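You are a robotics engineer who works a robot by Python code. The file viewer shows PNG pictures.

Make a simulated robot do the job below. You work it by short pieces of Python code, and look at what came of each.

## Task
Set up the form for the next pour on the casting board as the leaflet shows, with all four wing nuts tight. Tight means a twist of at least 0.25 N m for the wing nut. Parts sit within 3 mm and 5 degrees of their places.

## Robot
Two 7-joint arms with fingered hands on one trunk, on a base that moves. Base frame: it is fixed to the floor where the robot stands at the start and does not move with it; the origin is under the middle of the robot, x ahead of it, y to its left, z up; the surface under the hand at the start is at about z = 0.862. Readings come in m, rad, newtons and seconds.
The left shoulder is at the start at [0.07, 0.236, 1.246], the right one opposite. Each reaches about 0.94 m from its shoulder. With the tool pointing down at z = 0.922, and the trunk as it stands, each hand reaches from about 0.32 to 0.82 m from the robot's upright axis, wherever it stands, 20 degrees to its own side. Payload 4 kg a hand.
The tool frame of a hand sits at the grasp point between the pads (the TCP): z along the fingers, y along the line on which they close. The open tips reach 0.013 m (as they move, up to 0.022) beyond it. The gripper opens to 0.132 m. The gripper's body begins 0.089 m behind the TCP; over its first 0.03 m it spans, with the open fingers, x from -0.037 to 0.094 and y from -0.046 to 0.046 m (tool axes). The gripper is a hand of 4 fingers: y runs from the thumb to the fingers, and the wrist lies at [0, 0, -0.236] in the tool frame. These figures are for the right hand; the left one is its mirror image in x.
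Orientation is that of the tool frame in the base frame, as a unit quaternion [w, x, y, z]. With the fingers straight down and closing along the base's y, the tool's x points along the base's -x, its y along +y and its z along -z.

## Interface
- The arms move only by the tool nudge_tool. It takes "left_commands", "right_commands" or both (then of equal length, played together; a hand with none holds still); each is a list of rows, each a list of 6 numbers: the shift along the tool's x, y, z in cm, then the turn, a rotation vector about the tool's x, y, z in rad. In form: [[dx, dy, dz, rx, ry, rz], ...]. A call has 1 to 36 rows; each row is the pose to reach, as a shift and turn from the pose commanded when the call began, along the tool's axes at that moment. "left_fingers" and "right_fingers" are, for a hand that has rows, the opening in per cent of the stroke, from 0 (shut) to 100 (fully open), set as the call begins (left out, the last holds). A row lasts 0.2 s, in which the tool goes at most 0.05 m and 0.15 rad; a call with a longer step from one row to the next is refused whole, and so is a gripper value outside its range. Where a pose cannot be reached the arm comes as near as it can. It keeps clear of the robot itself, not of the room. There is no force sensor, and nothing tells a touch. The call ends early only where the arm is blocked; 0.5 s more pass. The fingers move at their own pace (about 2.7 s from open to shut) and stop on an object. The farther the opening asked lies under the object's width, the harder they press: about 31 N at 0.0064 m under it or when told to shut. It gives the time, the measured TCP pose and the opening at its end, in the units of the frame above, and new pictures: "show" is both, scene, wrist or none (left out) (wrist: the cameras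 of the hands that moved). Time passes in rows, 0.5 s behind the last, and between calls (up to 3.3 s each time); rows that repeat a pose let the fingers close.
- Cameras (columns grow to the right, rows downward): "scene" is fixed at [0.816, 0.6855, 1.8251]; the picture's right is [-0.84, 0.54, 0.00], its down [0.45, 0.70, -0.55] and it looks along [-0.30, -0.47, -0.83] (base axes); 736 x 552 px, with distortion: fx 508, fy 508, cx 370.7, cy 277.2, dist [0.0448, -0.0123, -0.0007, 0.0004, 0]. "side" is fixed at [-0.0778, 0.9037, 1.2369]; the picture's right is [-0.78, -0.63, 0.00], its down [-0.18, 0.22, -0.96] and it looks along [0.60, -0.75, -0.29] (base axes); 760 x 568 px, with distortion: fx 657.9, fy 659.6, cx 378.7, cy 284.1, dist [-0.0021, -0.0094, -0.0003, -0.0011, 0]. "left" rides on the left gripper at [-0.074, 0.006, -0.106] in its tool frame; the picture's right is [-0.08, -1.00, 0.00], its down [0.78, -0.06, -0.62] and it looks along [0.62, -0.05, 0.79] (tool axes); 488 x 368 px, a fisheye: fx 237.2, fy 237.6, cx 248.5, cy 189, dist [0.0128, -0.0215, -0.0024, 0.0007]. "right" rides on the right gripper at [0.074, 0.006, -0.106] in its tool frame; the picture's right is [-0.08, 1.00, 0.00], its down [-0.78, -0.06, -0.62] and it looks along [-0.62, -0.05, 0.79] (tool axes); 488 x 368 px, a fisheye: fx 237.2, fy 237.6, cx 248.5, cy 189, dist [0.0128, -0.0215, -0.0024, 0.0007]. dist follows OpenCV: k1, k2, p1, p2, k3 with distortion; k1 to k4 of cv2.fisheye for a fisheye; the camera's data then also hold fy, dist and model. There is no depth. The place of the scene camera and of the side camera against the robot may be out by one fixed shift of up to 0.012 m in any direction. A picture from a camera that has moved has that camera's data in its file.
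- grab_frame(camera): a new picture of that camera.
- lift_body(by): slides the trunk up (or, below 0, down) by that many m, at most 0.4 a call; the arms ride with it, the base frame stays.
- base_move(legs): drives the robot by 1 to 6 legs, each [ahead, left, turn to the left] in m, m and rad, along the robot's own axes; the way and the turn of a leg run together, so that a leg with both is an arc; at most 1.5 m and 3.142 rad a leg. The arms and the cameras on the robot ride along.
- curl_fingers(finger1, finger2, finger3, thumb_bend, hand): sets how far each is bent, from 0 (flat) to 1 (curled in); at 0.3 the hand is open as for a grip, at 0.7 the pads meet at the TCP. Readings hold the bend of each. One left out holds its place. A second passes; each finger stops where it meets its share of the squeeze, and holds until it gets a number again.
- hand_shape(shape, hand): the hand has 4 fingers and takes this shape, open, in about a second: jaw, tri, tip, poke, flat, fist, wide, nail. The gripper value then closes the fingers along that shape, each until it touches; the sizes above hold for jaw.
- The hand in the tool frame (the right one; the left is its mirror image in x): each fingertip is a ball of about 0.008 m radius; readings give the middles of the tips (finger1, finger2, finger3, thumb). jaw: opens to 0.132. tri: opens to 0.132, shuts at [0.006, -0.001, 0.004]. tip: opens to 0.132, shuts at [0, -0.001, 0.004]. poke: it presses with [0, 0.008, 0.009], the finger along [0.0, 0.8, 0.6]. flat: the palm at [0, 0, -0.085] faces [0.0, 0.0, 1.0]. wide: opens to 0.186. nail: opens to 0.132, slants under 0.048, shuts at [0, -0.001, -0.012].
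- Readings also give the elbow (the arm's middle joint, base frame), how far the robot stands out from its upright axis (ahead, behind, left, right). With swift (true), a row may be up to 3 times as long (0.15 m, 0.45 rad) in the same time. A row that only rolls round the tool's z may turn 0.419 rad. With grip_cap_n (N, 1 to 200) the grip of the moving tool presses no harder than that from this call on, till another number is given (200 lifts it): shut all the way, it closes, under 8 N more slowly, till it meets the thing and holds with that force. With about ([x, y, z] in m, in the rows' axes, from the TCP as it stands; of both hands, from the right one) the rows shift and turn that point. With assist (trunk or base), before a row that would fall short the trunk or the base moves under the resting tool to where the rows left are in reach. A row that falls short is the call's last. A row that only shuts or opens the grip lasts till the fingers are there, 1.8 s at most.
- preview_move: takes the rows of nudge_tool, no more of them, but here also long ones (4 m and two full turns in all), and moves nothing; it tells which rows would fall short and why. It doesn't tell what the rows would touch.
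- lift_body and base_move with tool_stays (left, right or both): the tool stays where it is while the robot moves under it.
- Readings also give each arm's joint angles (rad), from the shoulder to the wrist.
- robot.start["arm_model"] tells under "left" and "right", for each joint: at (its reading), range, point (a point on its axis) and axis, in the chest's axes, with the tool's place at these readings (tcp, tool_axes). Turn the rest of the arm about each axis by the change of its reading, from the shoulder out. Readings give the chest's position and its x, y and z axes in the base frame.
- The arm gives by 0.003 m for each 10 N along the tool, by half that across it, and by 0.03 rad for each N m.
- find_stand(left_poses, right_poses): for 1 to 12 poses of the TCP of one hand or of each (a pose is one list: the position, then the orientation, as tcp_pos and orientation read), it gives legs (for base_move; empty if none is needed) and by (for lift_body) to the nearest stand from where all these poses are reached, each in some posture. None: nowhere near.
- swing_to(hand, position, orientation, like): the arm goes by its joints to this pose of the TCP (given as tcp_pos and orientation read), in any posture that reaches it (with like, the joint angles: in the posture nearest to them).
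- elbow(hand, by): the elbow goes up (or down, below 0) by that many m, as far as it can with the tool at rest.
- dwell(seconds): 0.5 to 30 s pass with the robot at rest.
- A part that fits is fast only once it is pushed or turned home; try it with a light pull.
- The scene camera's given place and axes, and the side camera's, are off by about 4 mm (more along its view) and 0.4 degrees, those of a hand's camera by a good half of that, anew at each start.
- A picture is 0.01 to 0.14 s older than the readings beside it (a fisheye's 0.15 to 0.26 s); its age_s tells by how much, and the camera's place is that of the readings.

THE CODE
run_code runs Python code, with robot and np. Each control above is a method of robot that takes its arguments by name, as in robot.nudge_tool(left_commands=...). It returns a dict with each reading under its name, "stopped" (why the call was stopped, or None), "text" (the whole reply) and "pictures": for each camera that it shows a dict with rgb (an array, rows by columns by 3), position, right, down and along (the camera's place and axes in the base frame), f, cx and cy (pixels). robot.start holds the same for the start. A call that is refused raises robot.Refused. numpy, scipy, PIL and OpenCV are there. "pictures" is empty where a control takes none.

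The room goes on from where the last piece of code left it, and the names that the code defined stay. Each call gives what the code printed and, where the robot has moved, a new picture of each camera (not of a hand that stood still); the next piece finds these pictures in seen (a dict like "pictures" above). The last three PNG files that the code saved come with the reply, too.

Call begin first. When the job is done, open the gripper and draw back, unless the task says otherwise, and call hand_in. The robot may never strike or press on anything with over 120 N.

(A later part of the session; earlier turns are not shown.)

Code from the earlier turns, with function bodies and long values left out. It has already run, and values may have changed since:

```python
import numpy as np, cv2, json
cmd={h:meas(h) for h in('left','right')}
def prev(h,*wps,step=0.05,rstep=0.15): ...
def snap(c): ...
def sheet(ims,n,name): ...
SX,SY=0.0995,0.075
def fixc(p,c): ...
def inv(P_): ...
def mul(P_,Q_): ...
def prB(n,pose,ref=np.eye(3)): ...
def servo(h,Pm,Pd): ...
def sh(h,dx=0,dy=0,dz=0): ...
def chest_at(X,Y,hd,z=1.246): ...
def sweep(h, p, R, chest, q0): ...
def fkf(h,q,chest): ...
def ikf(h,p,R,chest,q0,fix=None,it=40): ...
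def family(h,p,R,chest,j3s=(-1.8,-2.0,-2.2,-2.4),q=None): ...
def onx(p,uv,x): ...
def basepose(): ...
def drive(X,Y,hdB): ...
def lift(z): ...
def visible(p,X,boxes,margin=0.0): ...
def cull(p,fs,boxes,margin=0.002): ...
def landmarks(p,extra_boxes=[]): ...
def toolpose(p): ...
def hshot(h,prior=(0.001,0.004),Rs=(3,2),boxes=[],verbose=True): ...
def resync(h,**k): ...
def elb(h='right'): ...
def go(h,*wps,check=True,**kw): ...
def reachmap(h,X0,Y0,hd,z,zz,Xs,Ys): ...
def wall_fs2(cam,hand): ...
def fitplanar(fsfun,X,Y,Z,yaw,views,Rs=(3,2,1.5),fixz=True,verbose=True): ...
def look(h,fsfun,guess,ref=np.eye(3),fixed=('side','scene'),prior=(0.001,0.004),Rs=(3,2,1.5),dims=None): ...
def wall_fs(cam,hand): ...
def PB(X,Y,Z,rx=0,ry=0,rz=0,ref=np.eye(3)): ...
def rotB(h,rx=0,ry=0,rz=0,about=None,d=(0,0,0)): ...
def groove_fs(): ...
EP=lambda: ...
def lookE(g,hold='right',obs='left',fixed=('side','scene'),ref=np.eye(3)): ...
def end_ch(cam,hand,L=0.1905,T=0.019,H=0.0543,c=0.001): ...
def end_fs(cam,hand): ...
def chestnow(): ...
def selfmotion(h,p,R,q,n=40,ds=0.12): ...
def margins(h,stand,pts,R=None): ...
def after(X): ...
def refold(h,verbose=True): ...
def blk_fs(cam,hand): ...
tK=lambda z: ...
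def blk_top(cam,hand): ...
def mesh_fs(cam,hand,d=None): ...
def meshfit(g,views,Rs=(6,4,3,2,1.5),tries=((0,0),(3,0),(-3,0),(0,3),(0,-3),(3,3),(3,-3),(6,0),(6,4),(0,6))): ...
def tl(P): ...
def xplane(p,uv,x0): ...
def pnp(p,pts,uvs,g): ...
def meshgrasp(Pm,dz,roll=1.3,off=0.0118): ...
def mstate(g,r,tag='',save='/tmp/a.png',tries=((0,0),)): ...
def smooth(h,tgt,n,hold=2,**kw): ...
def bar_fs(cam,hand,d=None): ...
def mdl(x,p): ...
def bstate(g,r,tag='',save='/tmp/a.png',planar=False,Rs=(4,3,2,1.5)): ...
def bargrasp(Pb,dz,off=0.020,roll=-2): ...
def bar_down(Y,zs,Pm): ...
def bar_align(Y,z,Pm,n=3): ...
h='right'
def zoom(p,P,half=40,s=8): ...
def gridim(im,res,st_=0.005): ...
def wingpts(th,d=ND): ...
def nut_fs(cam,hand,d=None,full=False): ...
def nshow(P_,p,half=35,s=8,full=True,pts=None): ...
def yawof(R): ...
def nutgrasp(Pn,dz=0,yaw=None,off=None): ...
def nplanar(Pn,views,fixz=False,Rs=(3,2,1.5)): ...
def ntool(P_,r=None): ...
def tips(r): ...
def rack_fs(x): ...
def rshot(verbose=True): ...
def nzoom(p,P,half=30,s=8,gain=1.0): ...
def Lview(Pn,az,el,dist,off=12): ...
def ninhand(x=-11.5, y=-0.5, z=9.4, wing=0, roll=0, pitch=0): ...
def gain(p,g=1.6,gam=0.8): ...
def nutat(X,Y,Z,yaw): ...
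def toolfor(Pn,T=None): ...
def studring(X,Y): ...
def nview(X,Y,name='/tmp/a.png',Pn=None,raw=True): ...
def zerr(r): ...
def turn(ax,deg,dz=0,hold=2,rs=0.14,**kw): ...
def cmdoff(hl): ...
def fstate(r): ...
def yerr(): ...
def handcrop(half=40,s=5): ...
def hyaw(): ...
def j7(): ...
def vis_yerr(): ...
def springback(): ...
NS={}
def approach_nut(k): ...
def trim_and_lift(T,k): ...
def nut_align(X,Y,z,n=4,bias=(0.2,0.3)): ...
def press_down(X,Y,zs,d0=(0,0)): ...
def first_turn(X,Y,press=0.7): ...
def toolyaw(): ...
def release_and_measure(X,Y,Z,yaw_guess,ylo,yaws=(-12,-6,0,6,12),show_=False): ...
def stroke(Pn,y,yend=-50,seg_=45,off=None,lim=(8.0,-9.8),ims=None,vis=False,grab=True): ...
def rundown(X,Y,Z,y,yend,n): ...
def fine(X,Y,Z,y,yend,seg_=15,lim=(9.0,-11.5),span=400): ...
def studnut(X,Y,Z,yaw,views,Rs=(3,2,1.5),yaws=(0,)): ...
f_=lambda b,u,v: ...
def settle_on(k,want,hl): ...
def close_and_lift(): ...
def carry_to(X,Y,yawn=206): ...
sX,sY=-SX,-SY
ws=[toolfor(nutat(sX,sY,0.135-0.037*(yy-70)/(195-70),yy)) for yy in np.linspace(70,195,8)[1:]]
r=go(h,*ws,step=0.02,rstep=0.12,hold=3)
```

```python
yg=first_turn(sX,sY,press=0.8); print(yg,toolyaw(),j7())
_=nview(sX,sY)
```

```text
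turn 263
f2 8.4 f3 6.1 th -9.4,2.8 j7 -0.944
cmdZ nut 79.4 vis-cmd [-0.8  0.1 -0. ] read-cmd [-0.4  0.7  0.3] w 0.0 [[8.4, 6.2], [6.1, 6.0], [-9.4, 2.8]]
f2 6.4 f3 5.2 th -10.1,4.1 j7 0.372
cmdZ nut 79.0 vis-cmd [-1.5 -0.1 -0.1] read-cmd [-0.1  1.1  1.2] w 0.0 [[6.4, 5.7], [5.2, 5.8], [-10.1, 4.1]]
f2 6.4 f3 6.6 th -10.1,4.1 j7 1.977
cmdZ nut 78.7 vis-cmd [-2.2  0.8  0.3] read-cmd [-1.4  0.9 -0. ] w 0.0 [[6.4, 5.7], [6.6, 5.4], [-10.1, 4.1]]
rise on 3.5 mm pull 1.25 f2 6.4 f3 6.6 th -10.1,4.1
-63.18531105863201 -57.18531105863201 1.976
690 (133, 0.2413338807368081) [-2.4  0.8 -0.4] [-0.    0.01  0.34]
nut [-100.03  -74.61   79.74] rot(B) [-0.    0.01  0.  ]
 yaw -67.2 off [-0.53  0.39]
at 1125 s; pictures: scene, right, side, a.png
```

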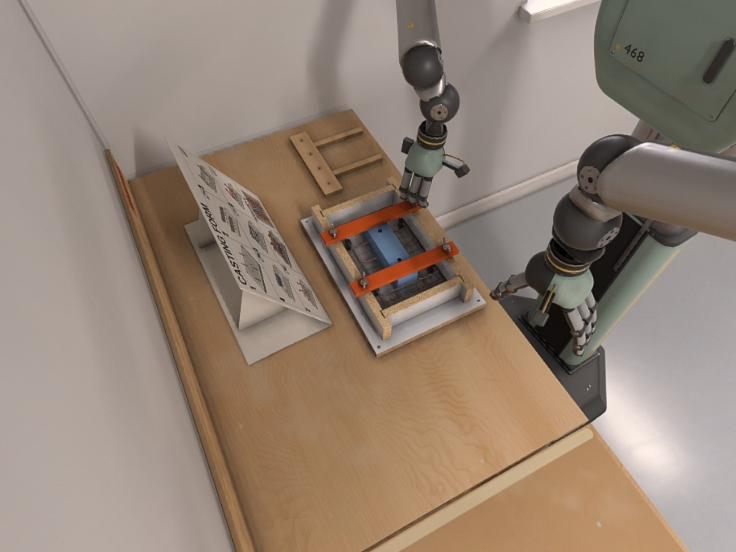

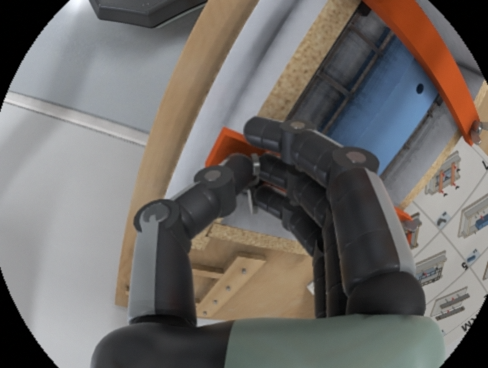

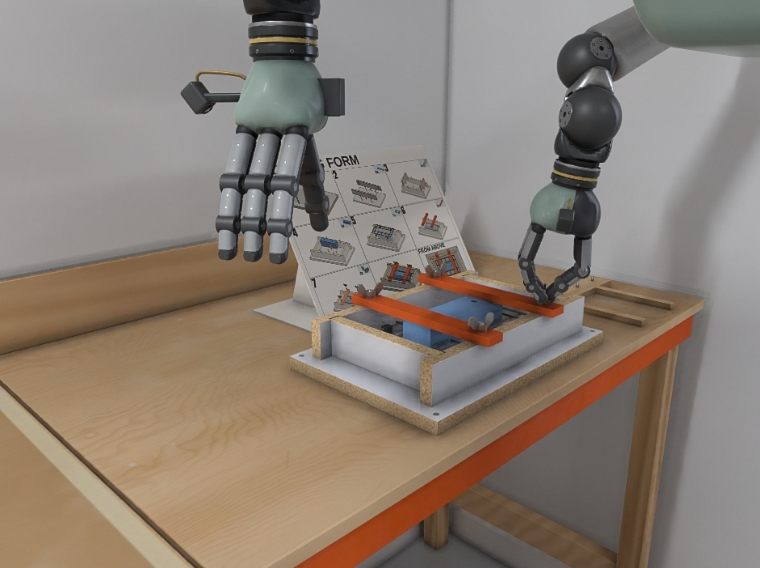

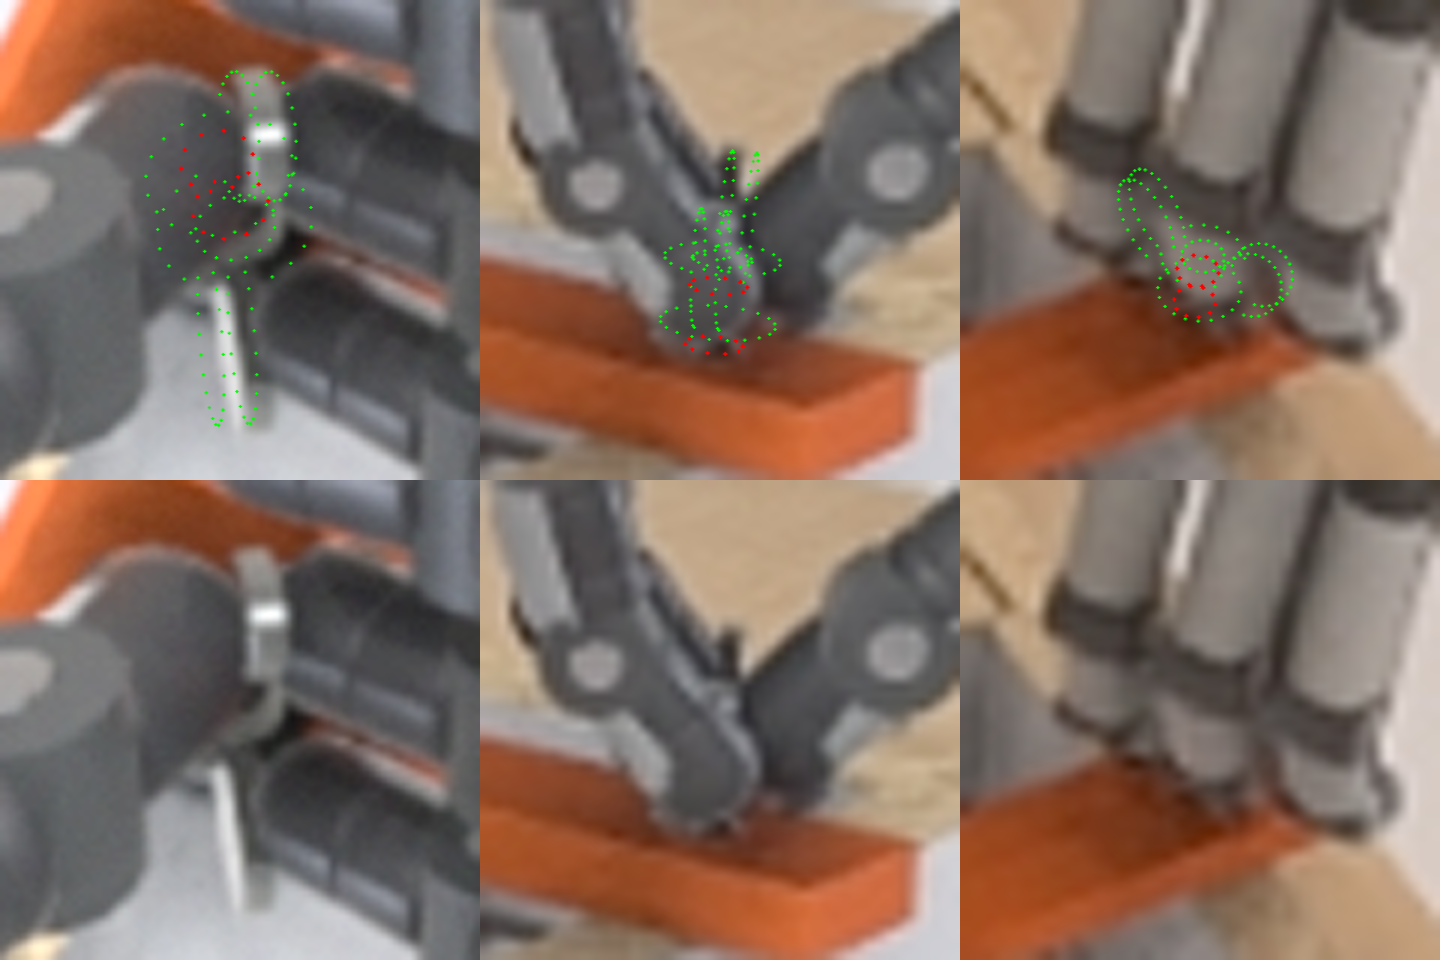

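```python
YN=[60.]
hl=hshot(h,verbose=False)
DL=[cmd[h][0]-toolpose(hl)[0]]; DL[0][2]=-0.0005; print(DL)
Pn,y,Z,stall=rundown(sX,sY,0.0799,-61,-72,2)
print(y,Z,stall,j7()); elb(); print(np.round(1000*np.array(DL),1))
```

```text
[array([ 0.0021, -0.0012, -0.0005])]
nut Z 78.98 yaw 118.3 score 22
 grip f2 6.8 f3 6.8 th -7.0,3.1 [ 1.7 -1.  -0.5]
  71 f2 9.3 f3 4.9 th -6.1,2.7 yaw err 0.22 
  23 f2 9.3 f3 4.7 th -6.1,2.7 yaw err -0.18 
  -24 f2 9.3 f3 4.7 th -6.1,2.7 yaw err -0.23 
  -72 f2 9.3 f3 4.7 th -6.1,2.7 yaw err -0.14 
nut Z 77.82 yaw 95.1 score 26
 grip f2 9.3 f3 4.9 th -5.7,1.7 [ 1.6 -0.7 -0.2]
  39 f2 9.3 f3 3.1 th -5.7,1.7 yaw err 0.01 
  -16 f2 9.3 f3 3.1 th -5.7,1.7 yaw err 0.11 
  -72 f2 9.3 f3 4.2 th -5.7,1.7 yaw err 0.11 
-87.99999999999999 0.0772214994651335 False 2.389
   elbow B [-0.1776 -0.3235  0.4965] gap 0.172
[[ 2.1 -1.2 -0.5]
 [ 1.4 -0.8 -0.6]
 [ 1.3 -0.   0.5]]
at 1160 s; pictures: scene, right, side, b.png
```

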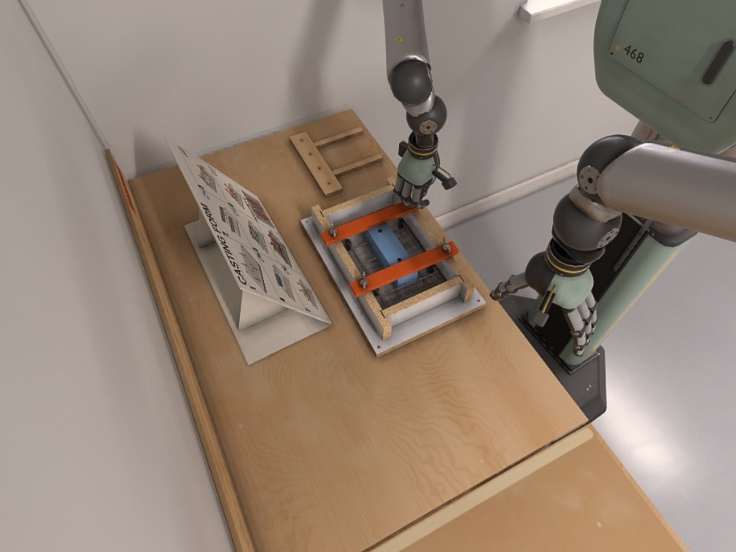

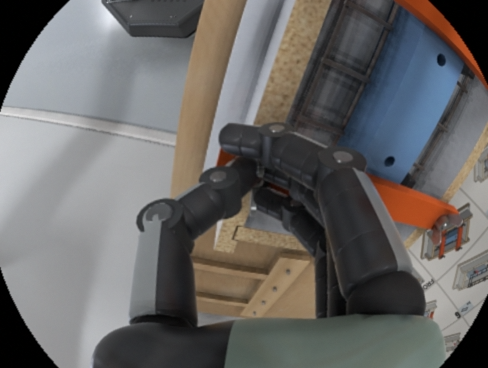

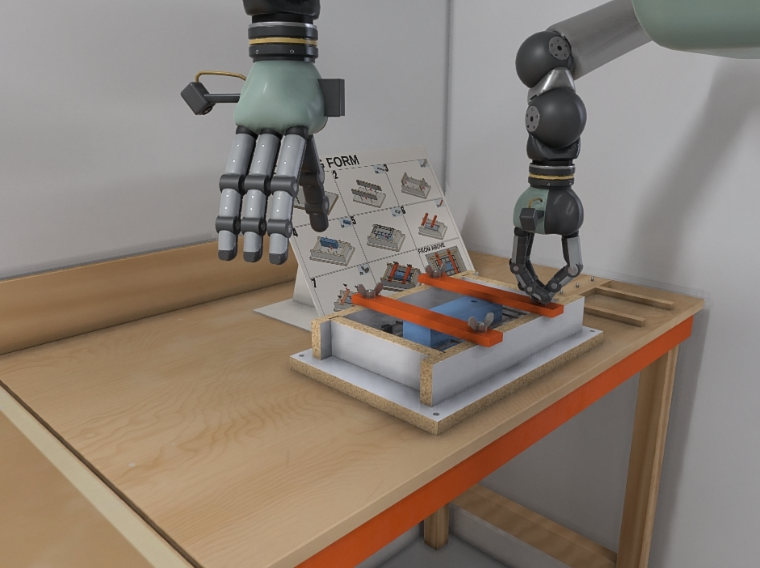

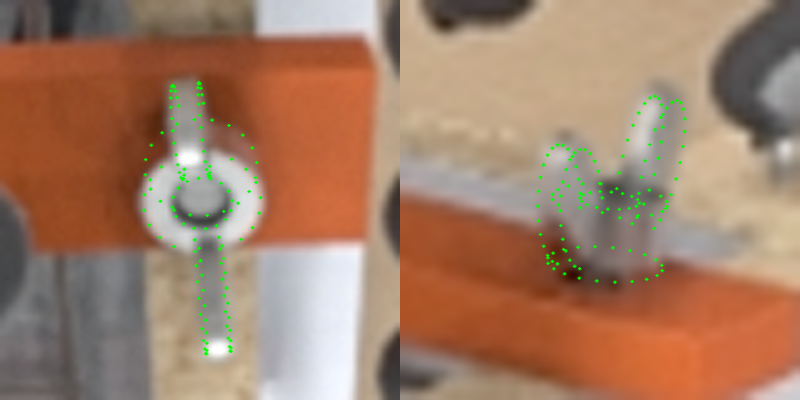

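```python
Pn,y,Z,stall=rundown(sX,sY,0.0784,y,-72,3)
print(y,Z,stall,j7()); elb(); print(np.round(1000*np.array(DL),1))
```

```text
nut Z 77.43 yaw 96.1 score 26
 grip f2 7.9 f3 5.2 th -8.4,1.9 [ 1.6 -0.3 -0.2]
  40 f2 7.9 f3 4.3 th -8.4,1.9 yaw err 0.25 
  -16 f2 7.9 f3 2.7 th -7.1,2.2 yaw err 0.02 
  -72 f2 8.7 f3 4.1 th -6.4,2.3 yaw err -0.21 
nut Z 76.83 yaw 94.0 score 32
 grip f2 8.9 f3 4.0 th -7.0,2.0 [ 1.5 -0.2  0.2]
  39 f2 8.9 f3 3.4 th -7.0,2.0 yaw err -0.09 
  -17 f2 8.9 f3 3.4 th -6.3,2.1 yaw err -0.22 
  -72 f2 8.9 f3 4.1 th -6.3,2.1 yaw err 0.11 
nut Z 76.31 yaw 93.6 score 29
 grip f2 7.8 f3 4.2 th -7.0,2.6 [ 1.6 -0.1  0.3]
  38 f2 8.7 f3 4.2 th -7.0,2.6 yaw err -0.04 
  -17 f2 7.7 f3 4.2 th -7.0,2.6 yaw err -0.45 
  -72 f2 7.7 f3 4.2 th -7.0,2.6 yaw err -0.05 
-88.00000000000001 0.07571292032169068 False 2.379
   elbow B [-0.1835 -0.3209  0.4841] gap 0.175
[[ 2.1 -1.2 -0.5]
 [ 1.4 -0.8 -0.6]
 [ 1.3 -0.   0.5]
 [ 1.8  0.7 -0.1]
 [ 1.7 -0.8  0.9]
 [ 1.7 -0.3 -0.2]]
at 1210 s; pictures: scene, side, b.png
```

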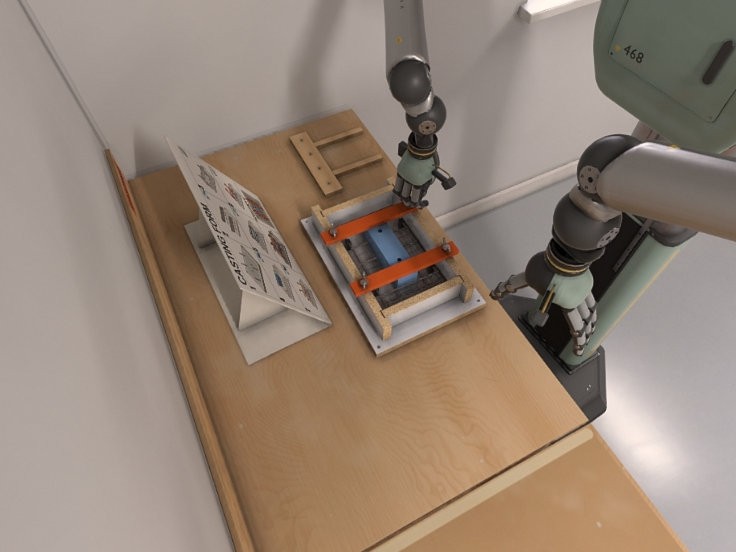

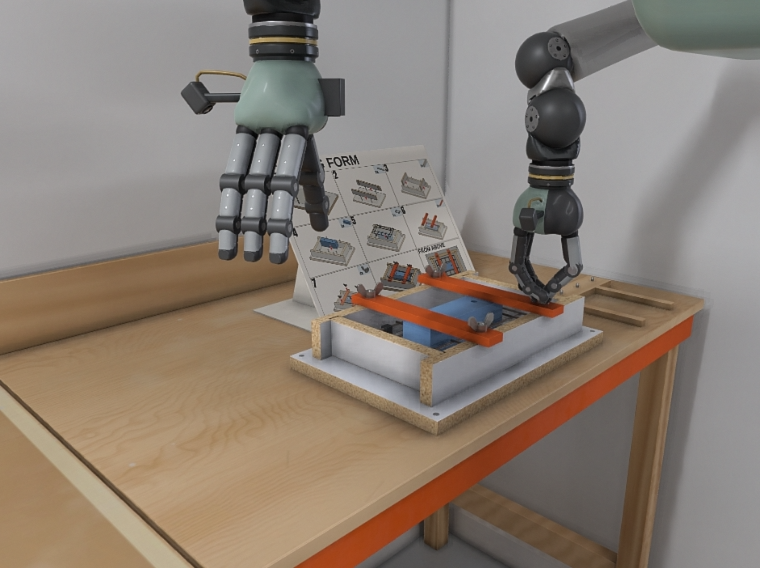

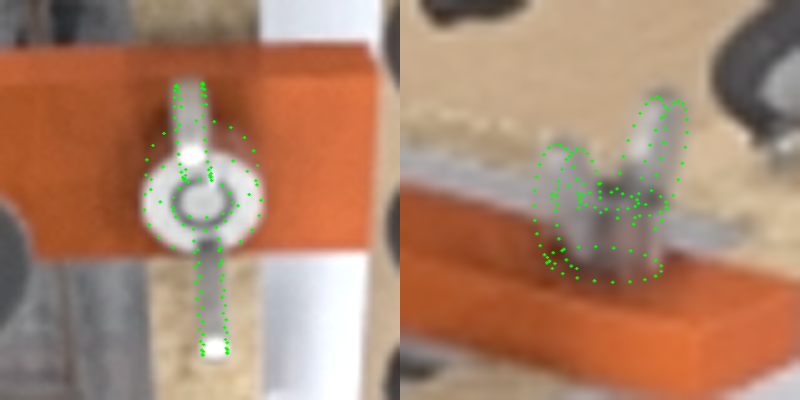

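```python
Pn,y,Z,stall=fine(sX,sY,0.0762,y,-72,seg_=30)
print(y,Z,stall,j7())
if not stall:
    Pn,y,Z,stall=fine(sX,sY,0.0756,y-14,-72,seg_=15)
    print(y,Z,stall,j7())
```

```text
nut Z 75.18 yaw 94.8 score 30
 grip f2 9.0 f3 2.9 th -5.6,2.5 [ 1.7 -0.3  0.1]
  67 f2 10.4 f3 2.9 th -5.6,2.5 yaw err -0.02 vis 0.11 [-0.2 -0.4 -0.1]
  39 f2 10.1 f3 2.9 th -5.6,2.5 yaw err 0.16 vis 0.20 [-0.7 -0.8  0.1]
  11 f2 10.1 f3 2.9 th -5.6,2.5 yaw err -0.04 vis 0.01 [-0.9 -0.8  0.1]
  -16 f2 10.1 f3 2.9 th -5.6,2.5 yaw err -0.12 vis -0.07 [-0.3  0.5 -0.6]
  -44 f2 10.1 f3 2.9 th -5.6,2.5 yaw err 0.02 vis 0.39 [-0.2  0.3 -1.1]
  -72 f2 10.1 f3 4.0 th -5.6,2.5 yaw err 0.11 vis 0.31 [-2.5 -0.9 -0.1]
-72.0 0.07518441055168124 False 2.372
nut Z 75.8 yaw 91.3 score 24
 grip f2 9.5 f3 4.3 th -5.6,1.2 [ 1.7 -0.4  0.4]
  76 f2 9.5 f3 4.3 th -5.6,1.2 yaw err 0.07 vis 0.20 [-0.4 -0.9  0.5]
  62 f2 9.5 f3 3.1 th -5.6,1.2 yaw err 0.08 vis 0.30 [-0.1 -1.   0.2]
  47 f2 9.5 f3 3.1 th -5.6,1.2 yaw err -0.01 vis 0.24 [ 0.2 -1.2  0.6]
  32 f2 9.5 f3 3.1 th -5.6,1.2 yaw err -0.16 vis 0.00 [-0.7 -0.8  0.3]
  17 f2 9.5 f3 3.9 th -5.6,1.2 yaw err -0.19 vis 0.33 [-0.8 -1.2  0.6]
  2 f2 10.8 f3 3.9 th -5.7,1.6 yaw err 0.08 vis 0.31 [-0.8 -1.3  0.5]
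  -13 f2 10.8 f3 3.9 th -5.7,1.6 yaw err 0.19 vis 0.46 [-0.8 -1.3  0.8]
  -27 f2 9.2 f3 4.8 th -6.0,3.0 yaw err -0.05 vis 0.27 [-0.1 -0.5 -0.7]
  -42 f2 9.2 f3 5.7 th -6.0,3.0 yaw err 0.39 vis 0.61 [ 0.5 -0.9 -0.9]
  -57 f2 9.2 f3 5.7 th -6.0,3.0 yaw err 0.67 vis 0.73 [ 0.1 -1.  -0.9]
  -72 f2 8.5 f3 7.1 th -6.0,3.0 yaw err 0.44 vis 0.02 [-1.   1.7 -0.7]
-71.99999999999999 0.07579895534236747 False 2.372
at 1251 s; pictures: scene, side, b.png, a.png
```

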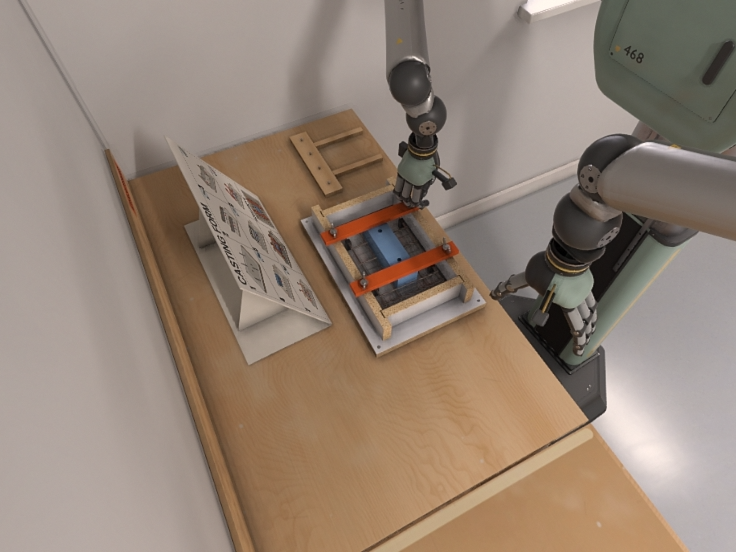

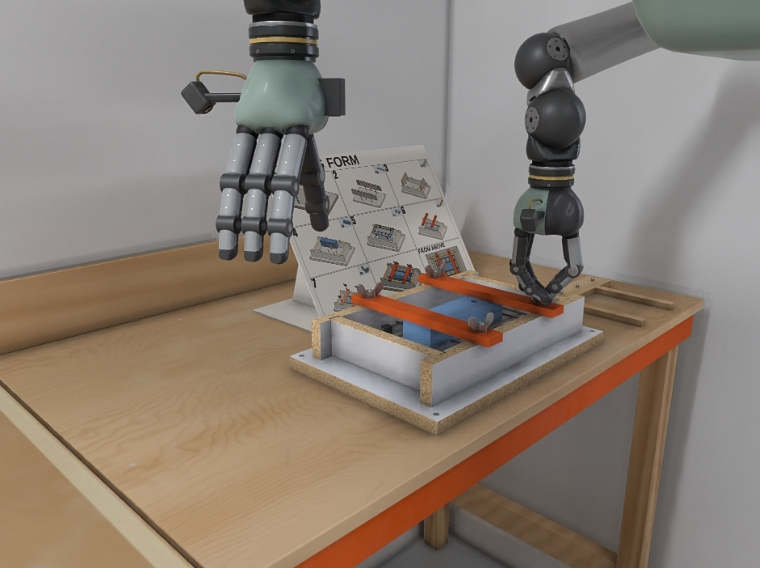

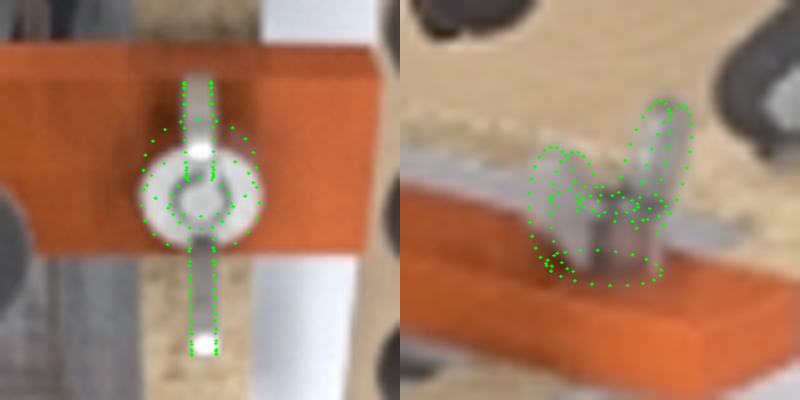

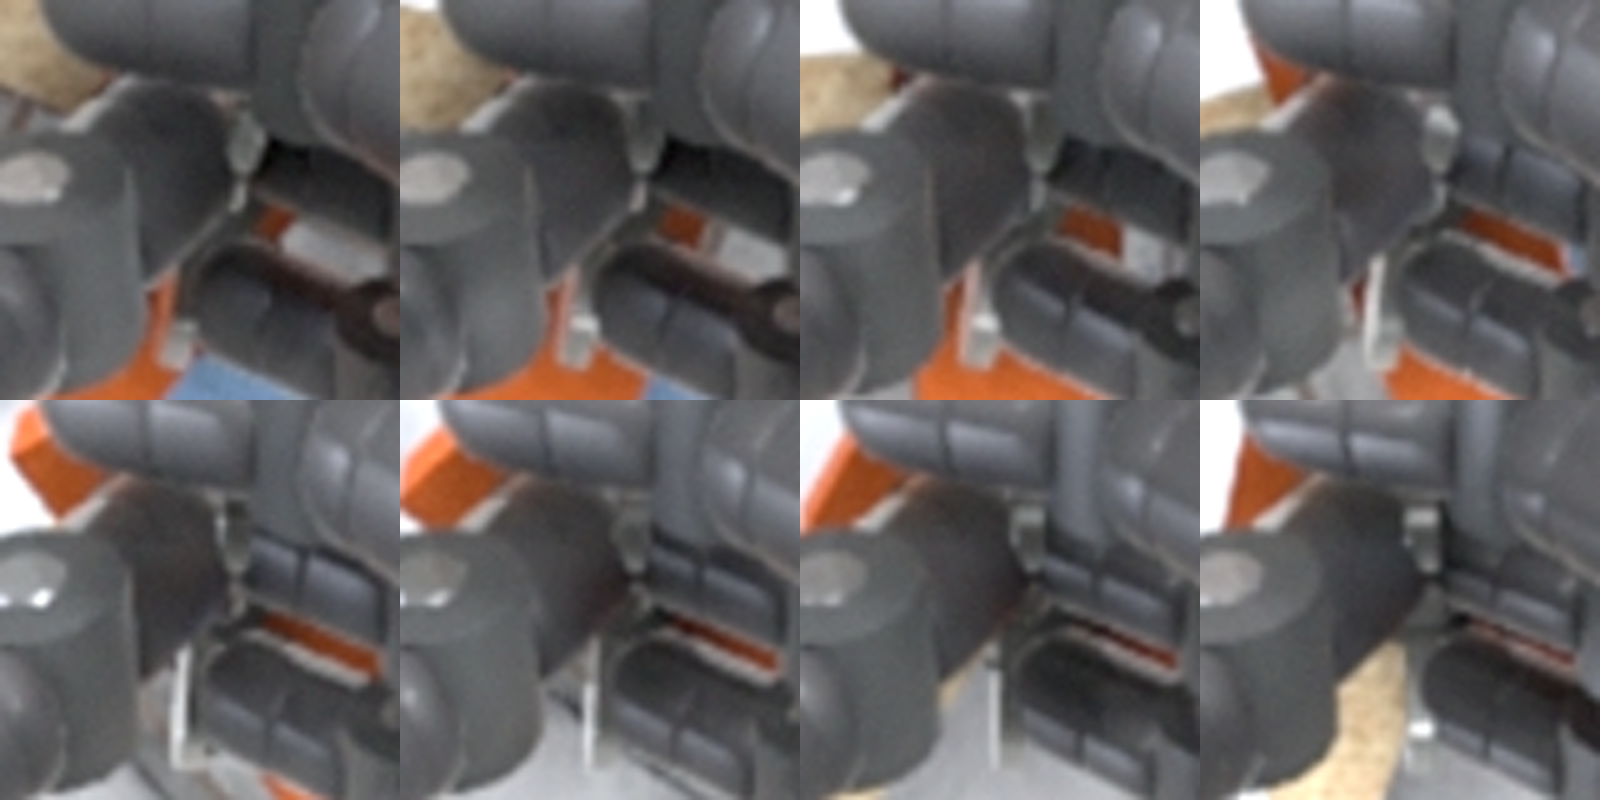

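```python
Pn,y=release_and_measure(sX,sY,0.0755,-72,40,yaws=(-8,0,8),show_=True)
Pn=nutat(sX,sY,0.0755,y); ims=[]
y1,stall,AX=stroke(Pn,y,yend=y-80,seg_=10,vis=True,lim=(9.5,-12),ims=ims); sheet(ims[-8:],4,'/tmp/a.png'); print(y1,stall)
```

```text
nut Z 74.2 yaw 105.1 score 31
 grip f2 7.2 f3 6.7 th -8.3,3.2 [ 1.6 -0.   0.2]
  95 f2 7.2 f3 6.7 th -8.3,3.2 yaw err 0.31 vis 0.60 [ 0.3 -1.1  1.1]
  85 f2 7.2 f3 6.7 th -8.3,3.2 yaw err 0.5 vis 0.82 [ 0.3 -1.6  1. ]
  75 f2 7.2 f3 8.0 th -8.3,3.2 yaw err 0.78 vis 0.85 [ 0.2 -1.7  0.9]
  65 f2 7.2 f3 8.9 th -9.3,3.1 yaw err 0.48 vis 0.73 [ 0.6 -2.3  0.7]
  55 f2 6.4 f3 8.9 th -9.3,3.1 yaw err 0.79 vis 1.12 [ 0.7 -2.5  0.7]
  45 f2 6.4 f3 9.6 th -9.3,3.1 yaw err 0.97 vis 0.99 [ 0.7 -2.8  0.7]
45.13632701042695 True
at 1268 s; pictures: scene, right, side, b.png, a.png
```

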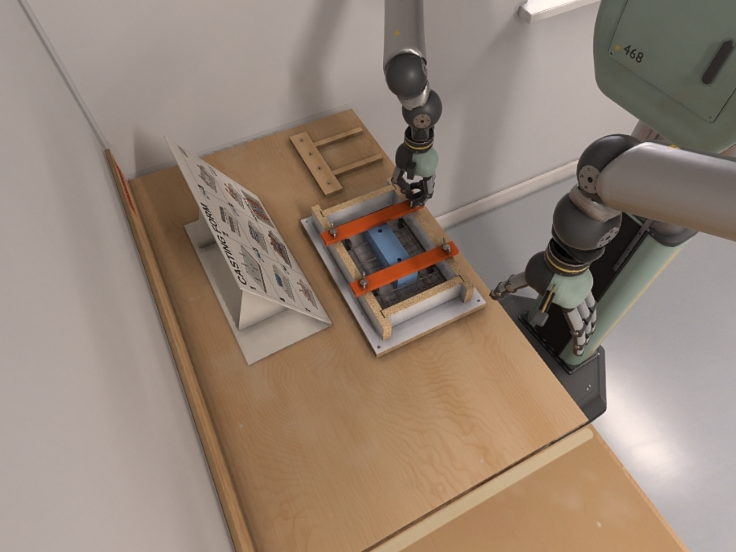

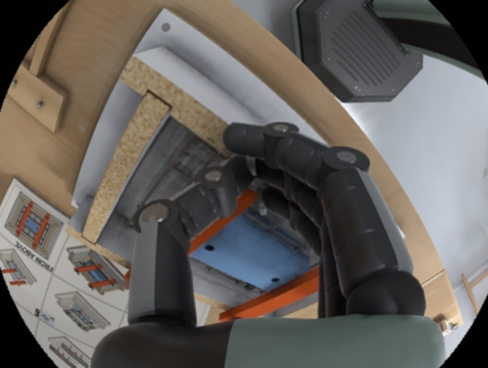

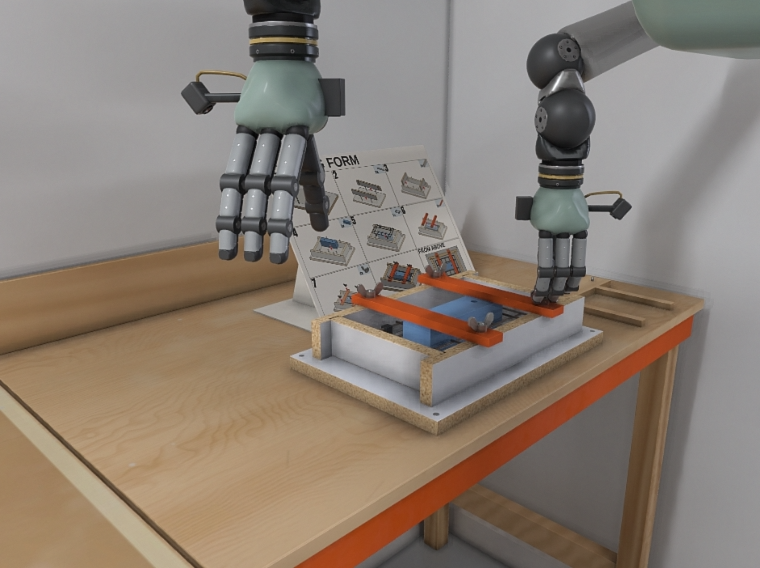

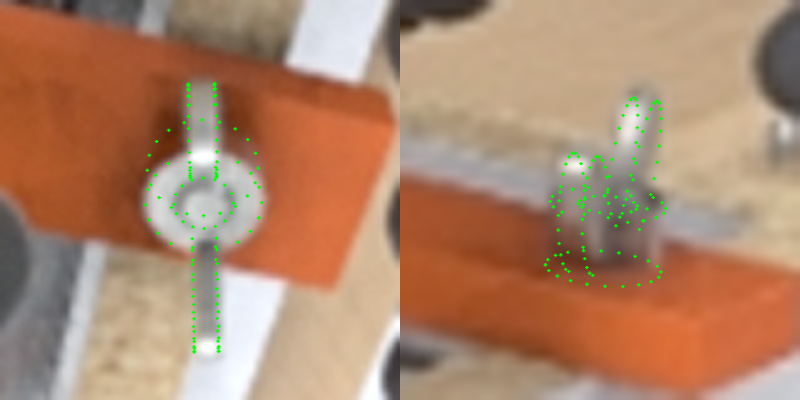

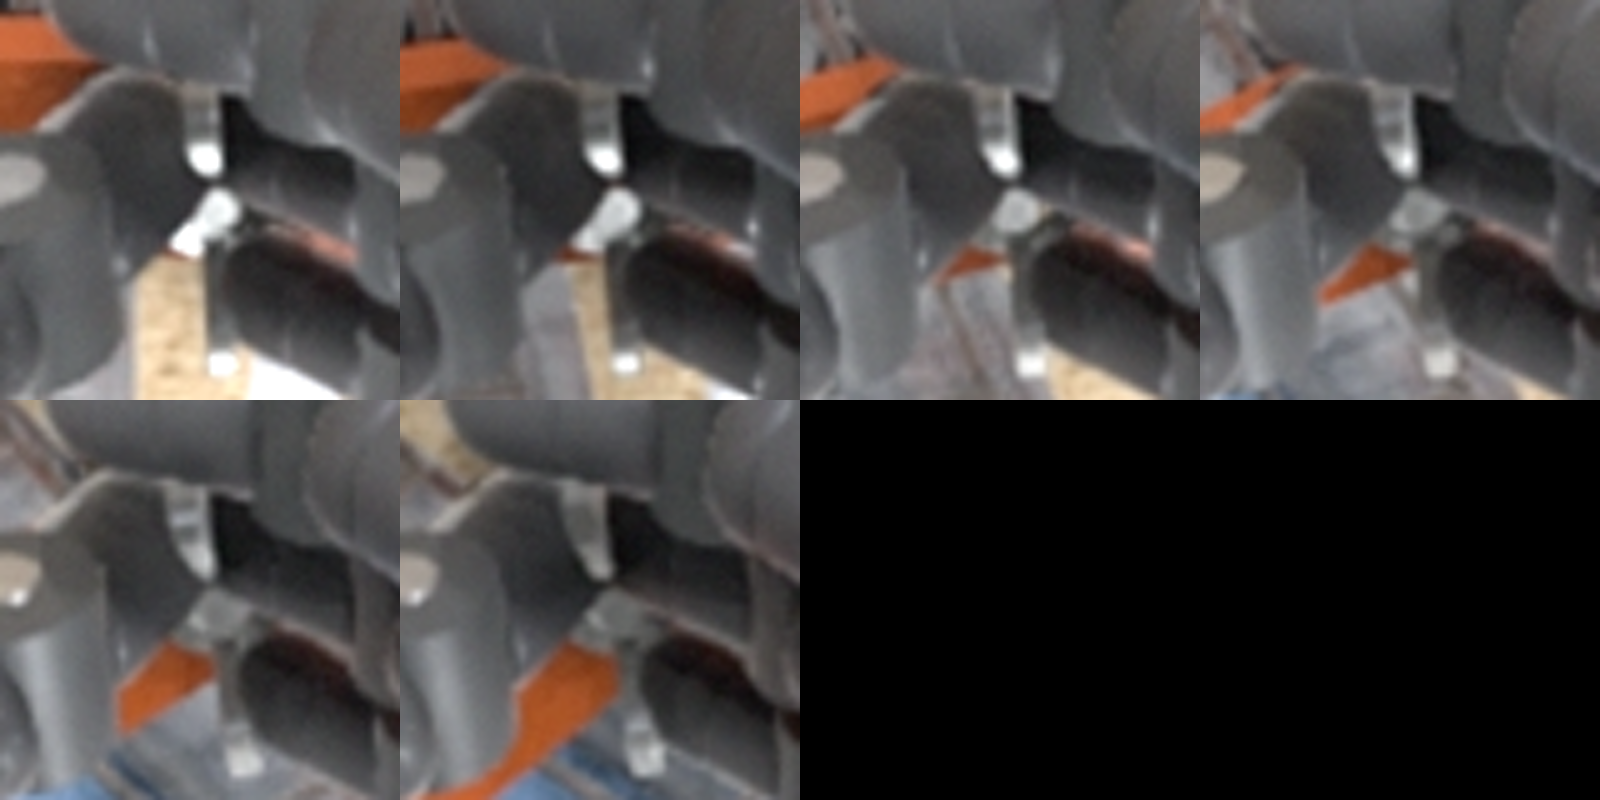

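```python
springback()
Pn,y=release_and_measure(sX,sY,0.0755,55,10,yaws=(-6,0,6),show_=True)
NS[(-1,-1)]=(Pn,y)
```

```text
spring-back rot [-0.01 -0.01  0.73] -> ~0.42 Nm shift(tool) [-0.1 -2.4  0.2] j7 0.257 0.272 read [-0.04  0.11  0.87]
nut Z 75.72 yaw 55.8 score 15
at 1275 s; pictures: scene, right, side, b.png
```

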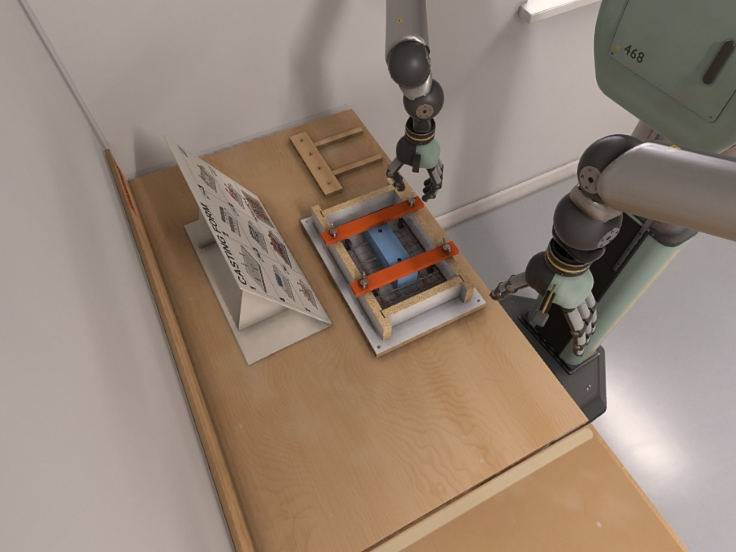

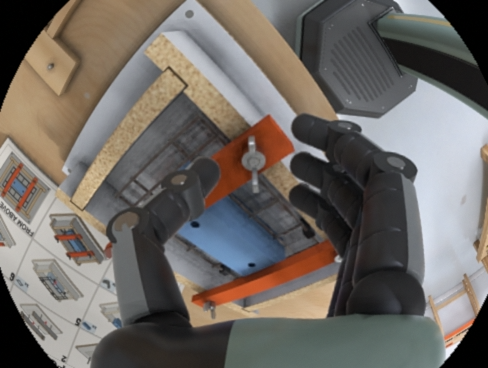

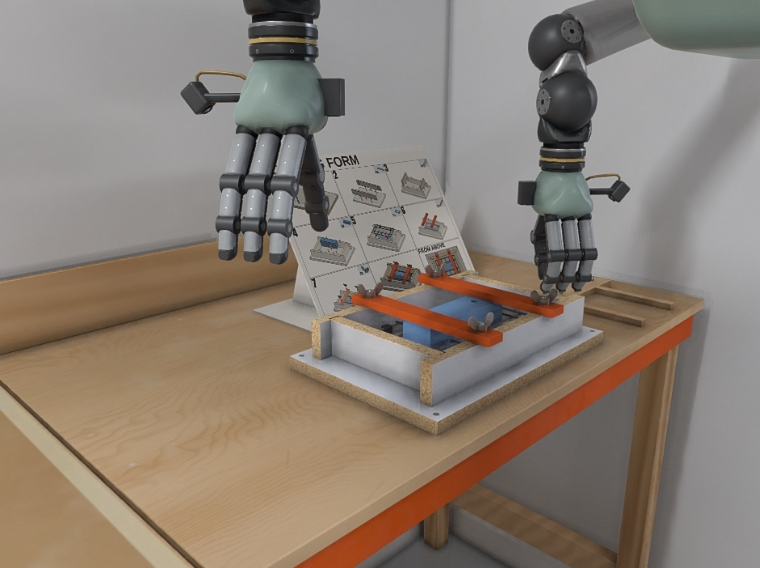

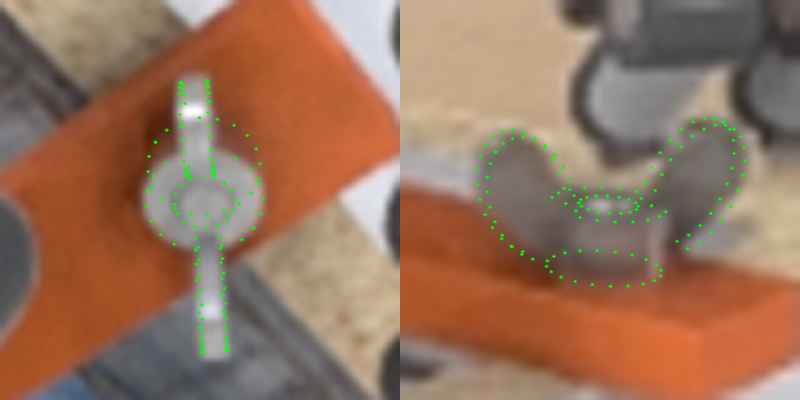

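```python
def goto_nut(X,Y,yw,Z=0.0755):
    Pn=nutat(X,Y,Z,yw); dl=np.mean(DL[-4:],0); g=nutgrasp(Pn,0.022)
    c=cmd[h]
    wps=[(c[0]+[0,0,0.035],c[1]),(g[0]+dl+[0,0,0.035],g[1]),(g[0]+dl,g[1])]
    t=prev(h,*wps)['text']; assert 'every row' in t,t
    r=go(h,*wps,f=30,step=0.025,rstep=0.12,hold=3,quiet=True); elb()
    hl=hshot(h); sd=fixc(snap('side'),'side')
    Pn=studnut(X,Y,Z,yw,[hl,sd],yaws=(-4,0,4)); d=cmd[h][0]-toolpose(hl)[0]; print('dl',np.round(1000*d,1))
    sheet([nshow(Pn,gain(hl,1.3),40,5),nshow(Pn,gain(sd,1.3),20,10)],2,'/tmp/b.png')
    return Pn,d
Pn,d=goto_nut(-SX,SY,78.7)
```

```text
elbow B [-0.0633 -0.1954  0.5242] gap 0.301
760 (140, 0.21094418620744074) [-1.1  2.5 -1.6] [-0.04  0.02  0.23]
nut Z 75.92 yaw 76.5 score 23
dl [ 1.4 -2.5  1.6]
at 1278 s; pictures: scene, right, side, b.png
```

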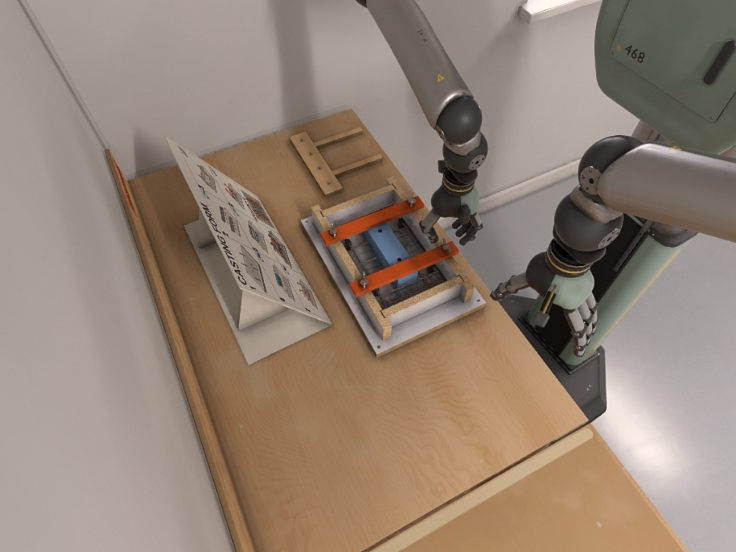

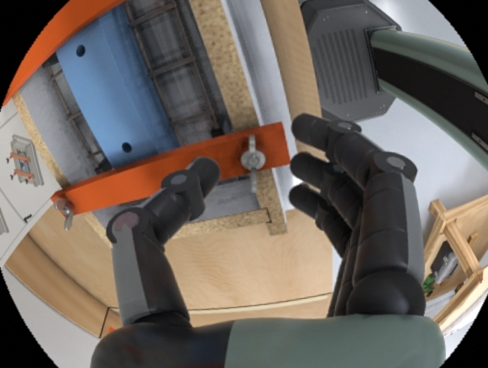

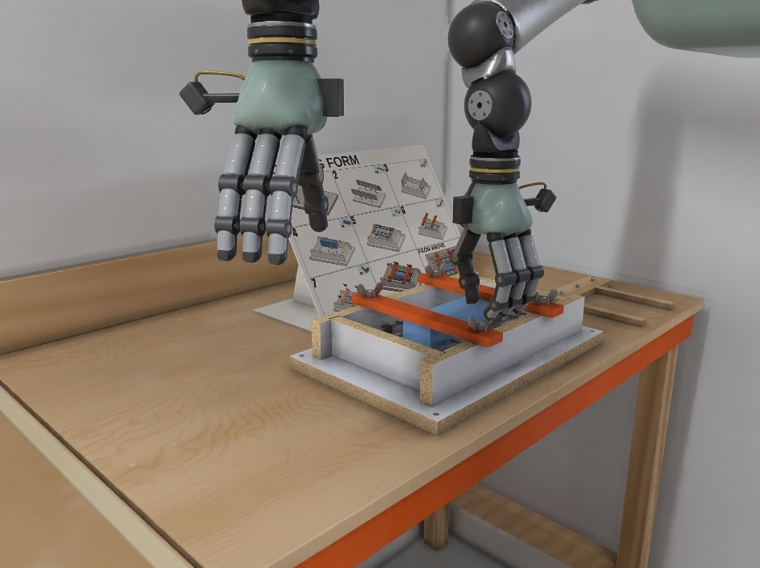

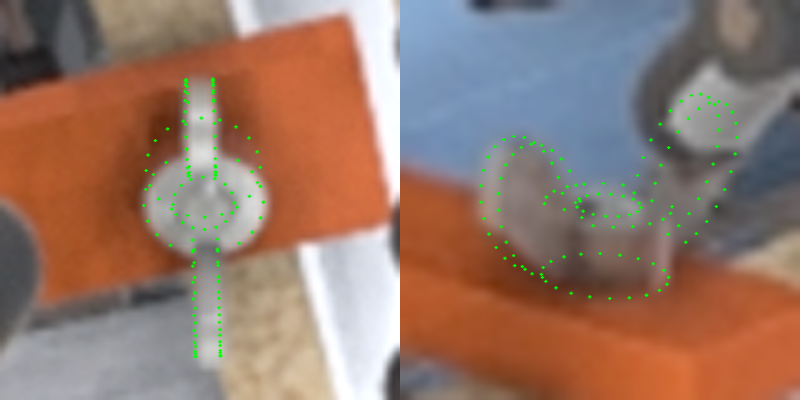

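```python
DL=[np.array([0.0014,-0.0014,0.0005])]*4
y=77.; Pn=nutat(-SX,SY,0.0756,y); ims=[]
y1,stall,AX=stroke(Pn,y,yend=y-25,seg_=5,vis=True,lim=(9.5,-12),ims=ims); sheet(ims[-8:],4,'/tmp/a.png'); print(y1,stall)
springback()
Pn,y=release_and_measure(-SX,SY,0.0755,y1+9,10,yaws=(-6,0,6),show_=True)
```

```text
grip f2 7.3 f3 7.4 th -8.0,1.6 [ 1.4 -1.4  0.5]
  72 f2 7.3 f3 8.3 th -8.0,1.6 yaw err 0.77 vis 0.86 [ 0.9 -2.4  0.7]
  67 f2 5.9 f3 8.6 th -9.4,3.3 yaw err 0.72 vis 0.68 [ 0.6 -2.2  0.2]
  62 f2 5.9 f3 8.6 th -9.4,3.3 yaw err 1.0 vis 0.97 [ 0.8 -2.3  0.4]
  57 f2 5.9 f3 8.6 th -9.4,3.3 yaw err 0.72 vis 1.00 [ 0.8 -2.8  0.3]
  52 f2 5.9 f3 10.5 th -9.4,3.3 yaw err 1.0 vis 1.25 [ 1.3 -3.2  0.5]
52.0 True
spring-back rot [ 0.03 -0.13  0.77] -> ~0.45 Nm shift(tool) [-0.4 -2.3  0.8] j7 0.637 0.658 read [-0.05  0.11  0.72]
nut Z 74.6 yaw 59.7 score 19
at 1291 s; pictures: scene, right, side, a.png, b.png
```

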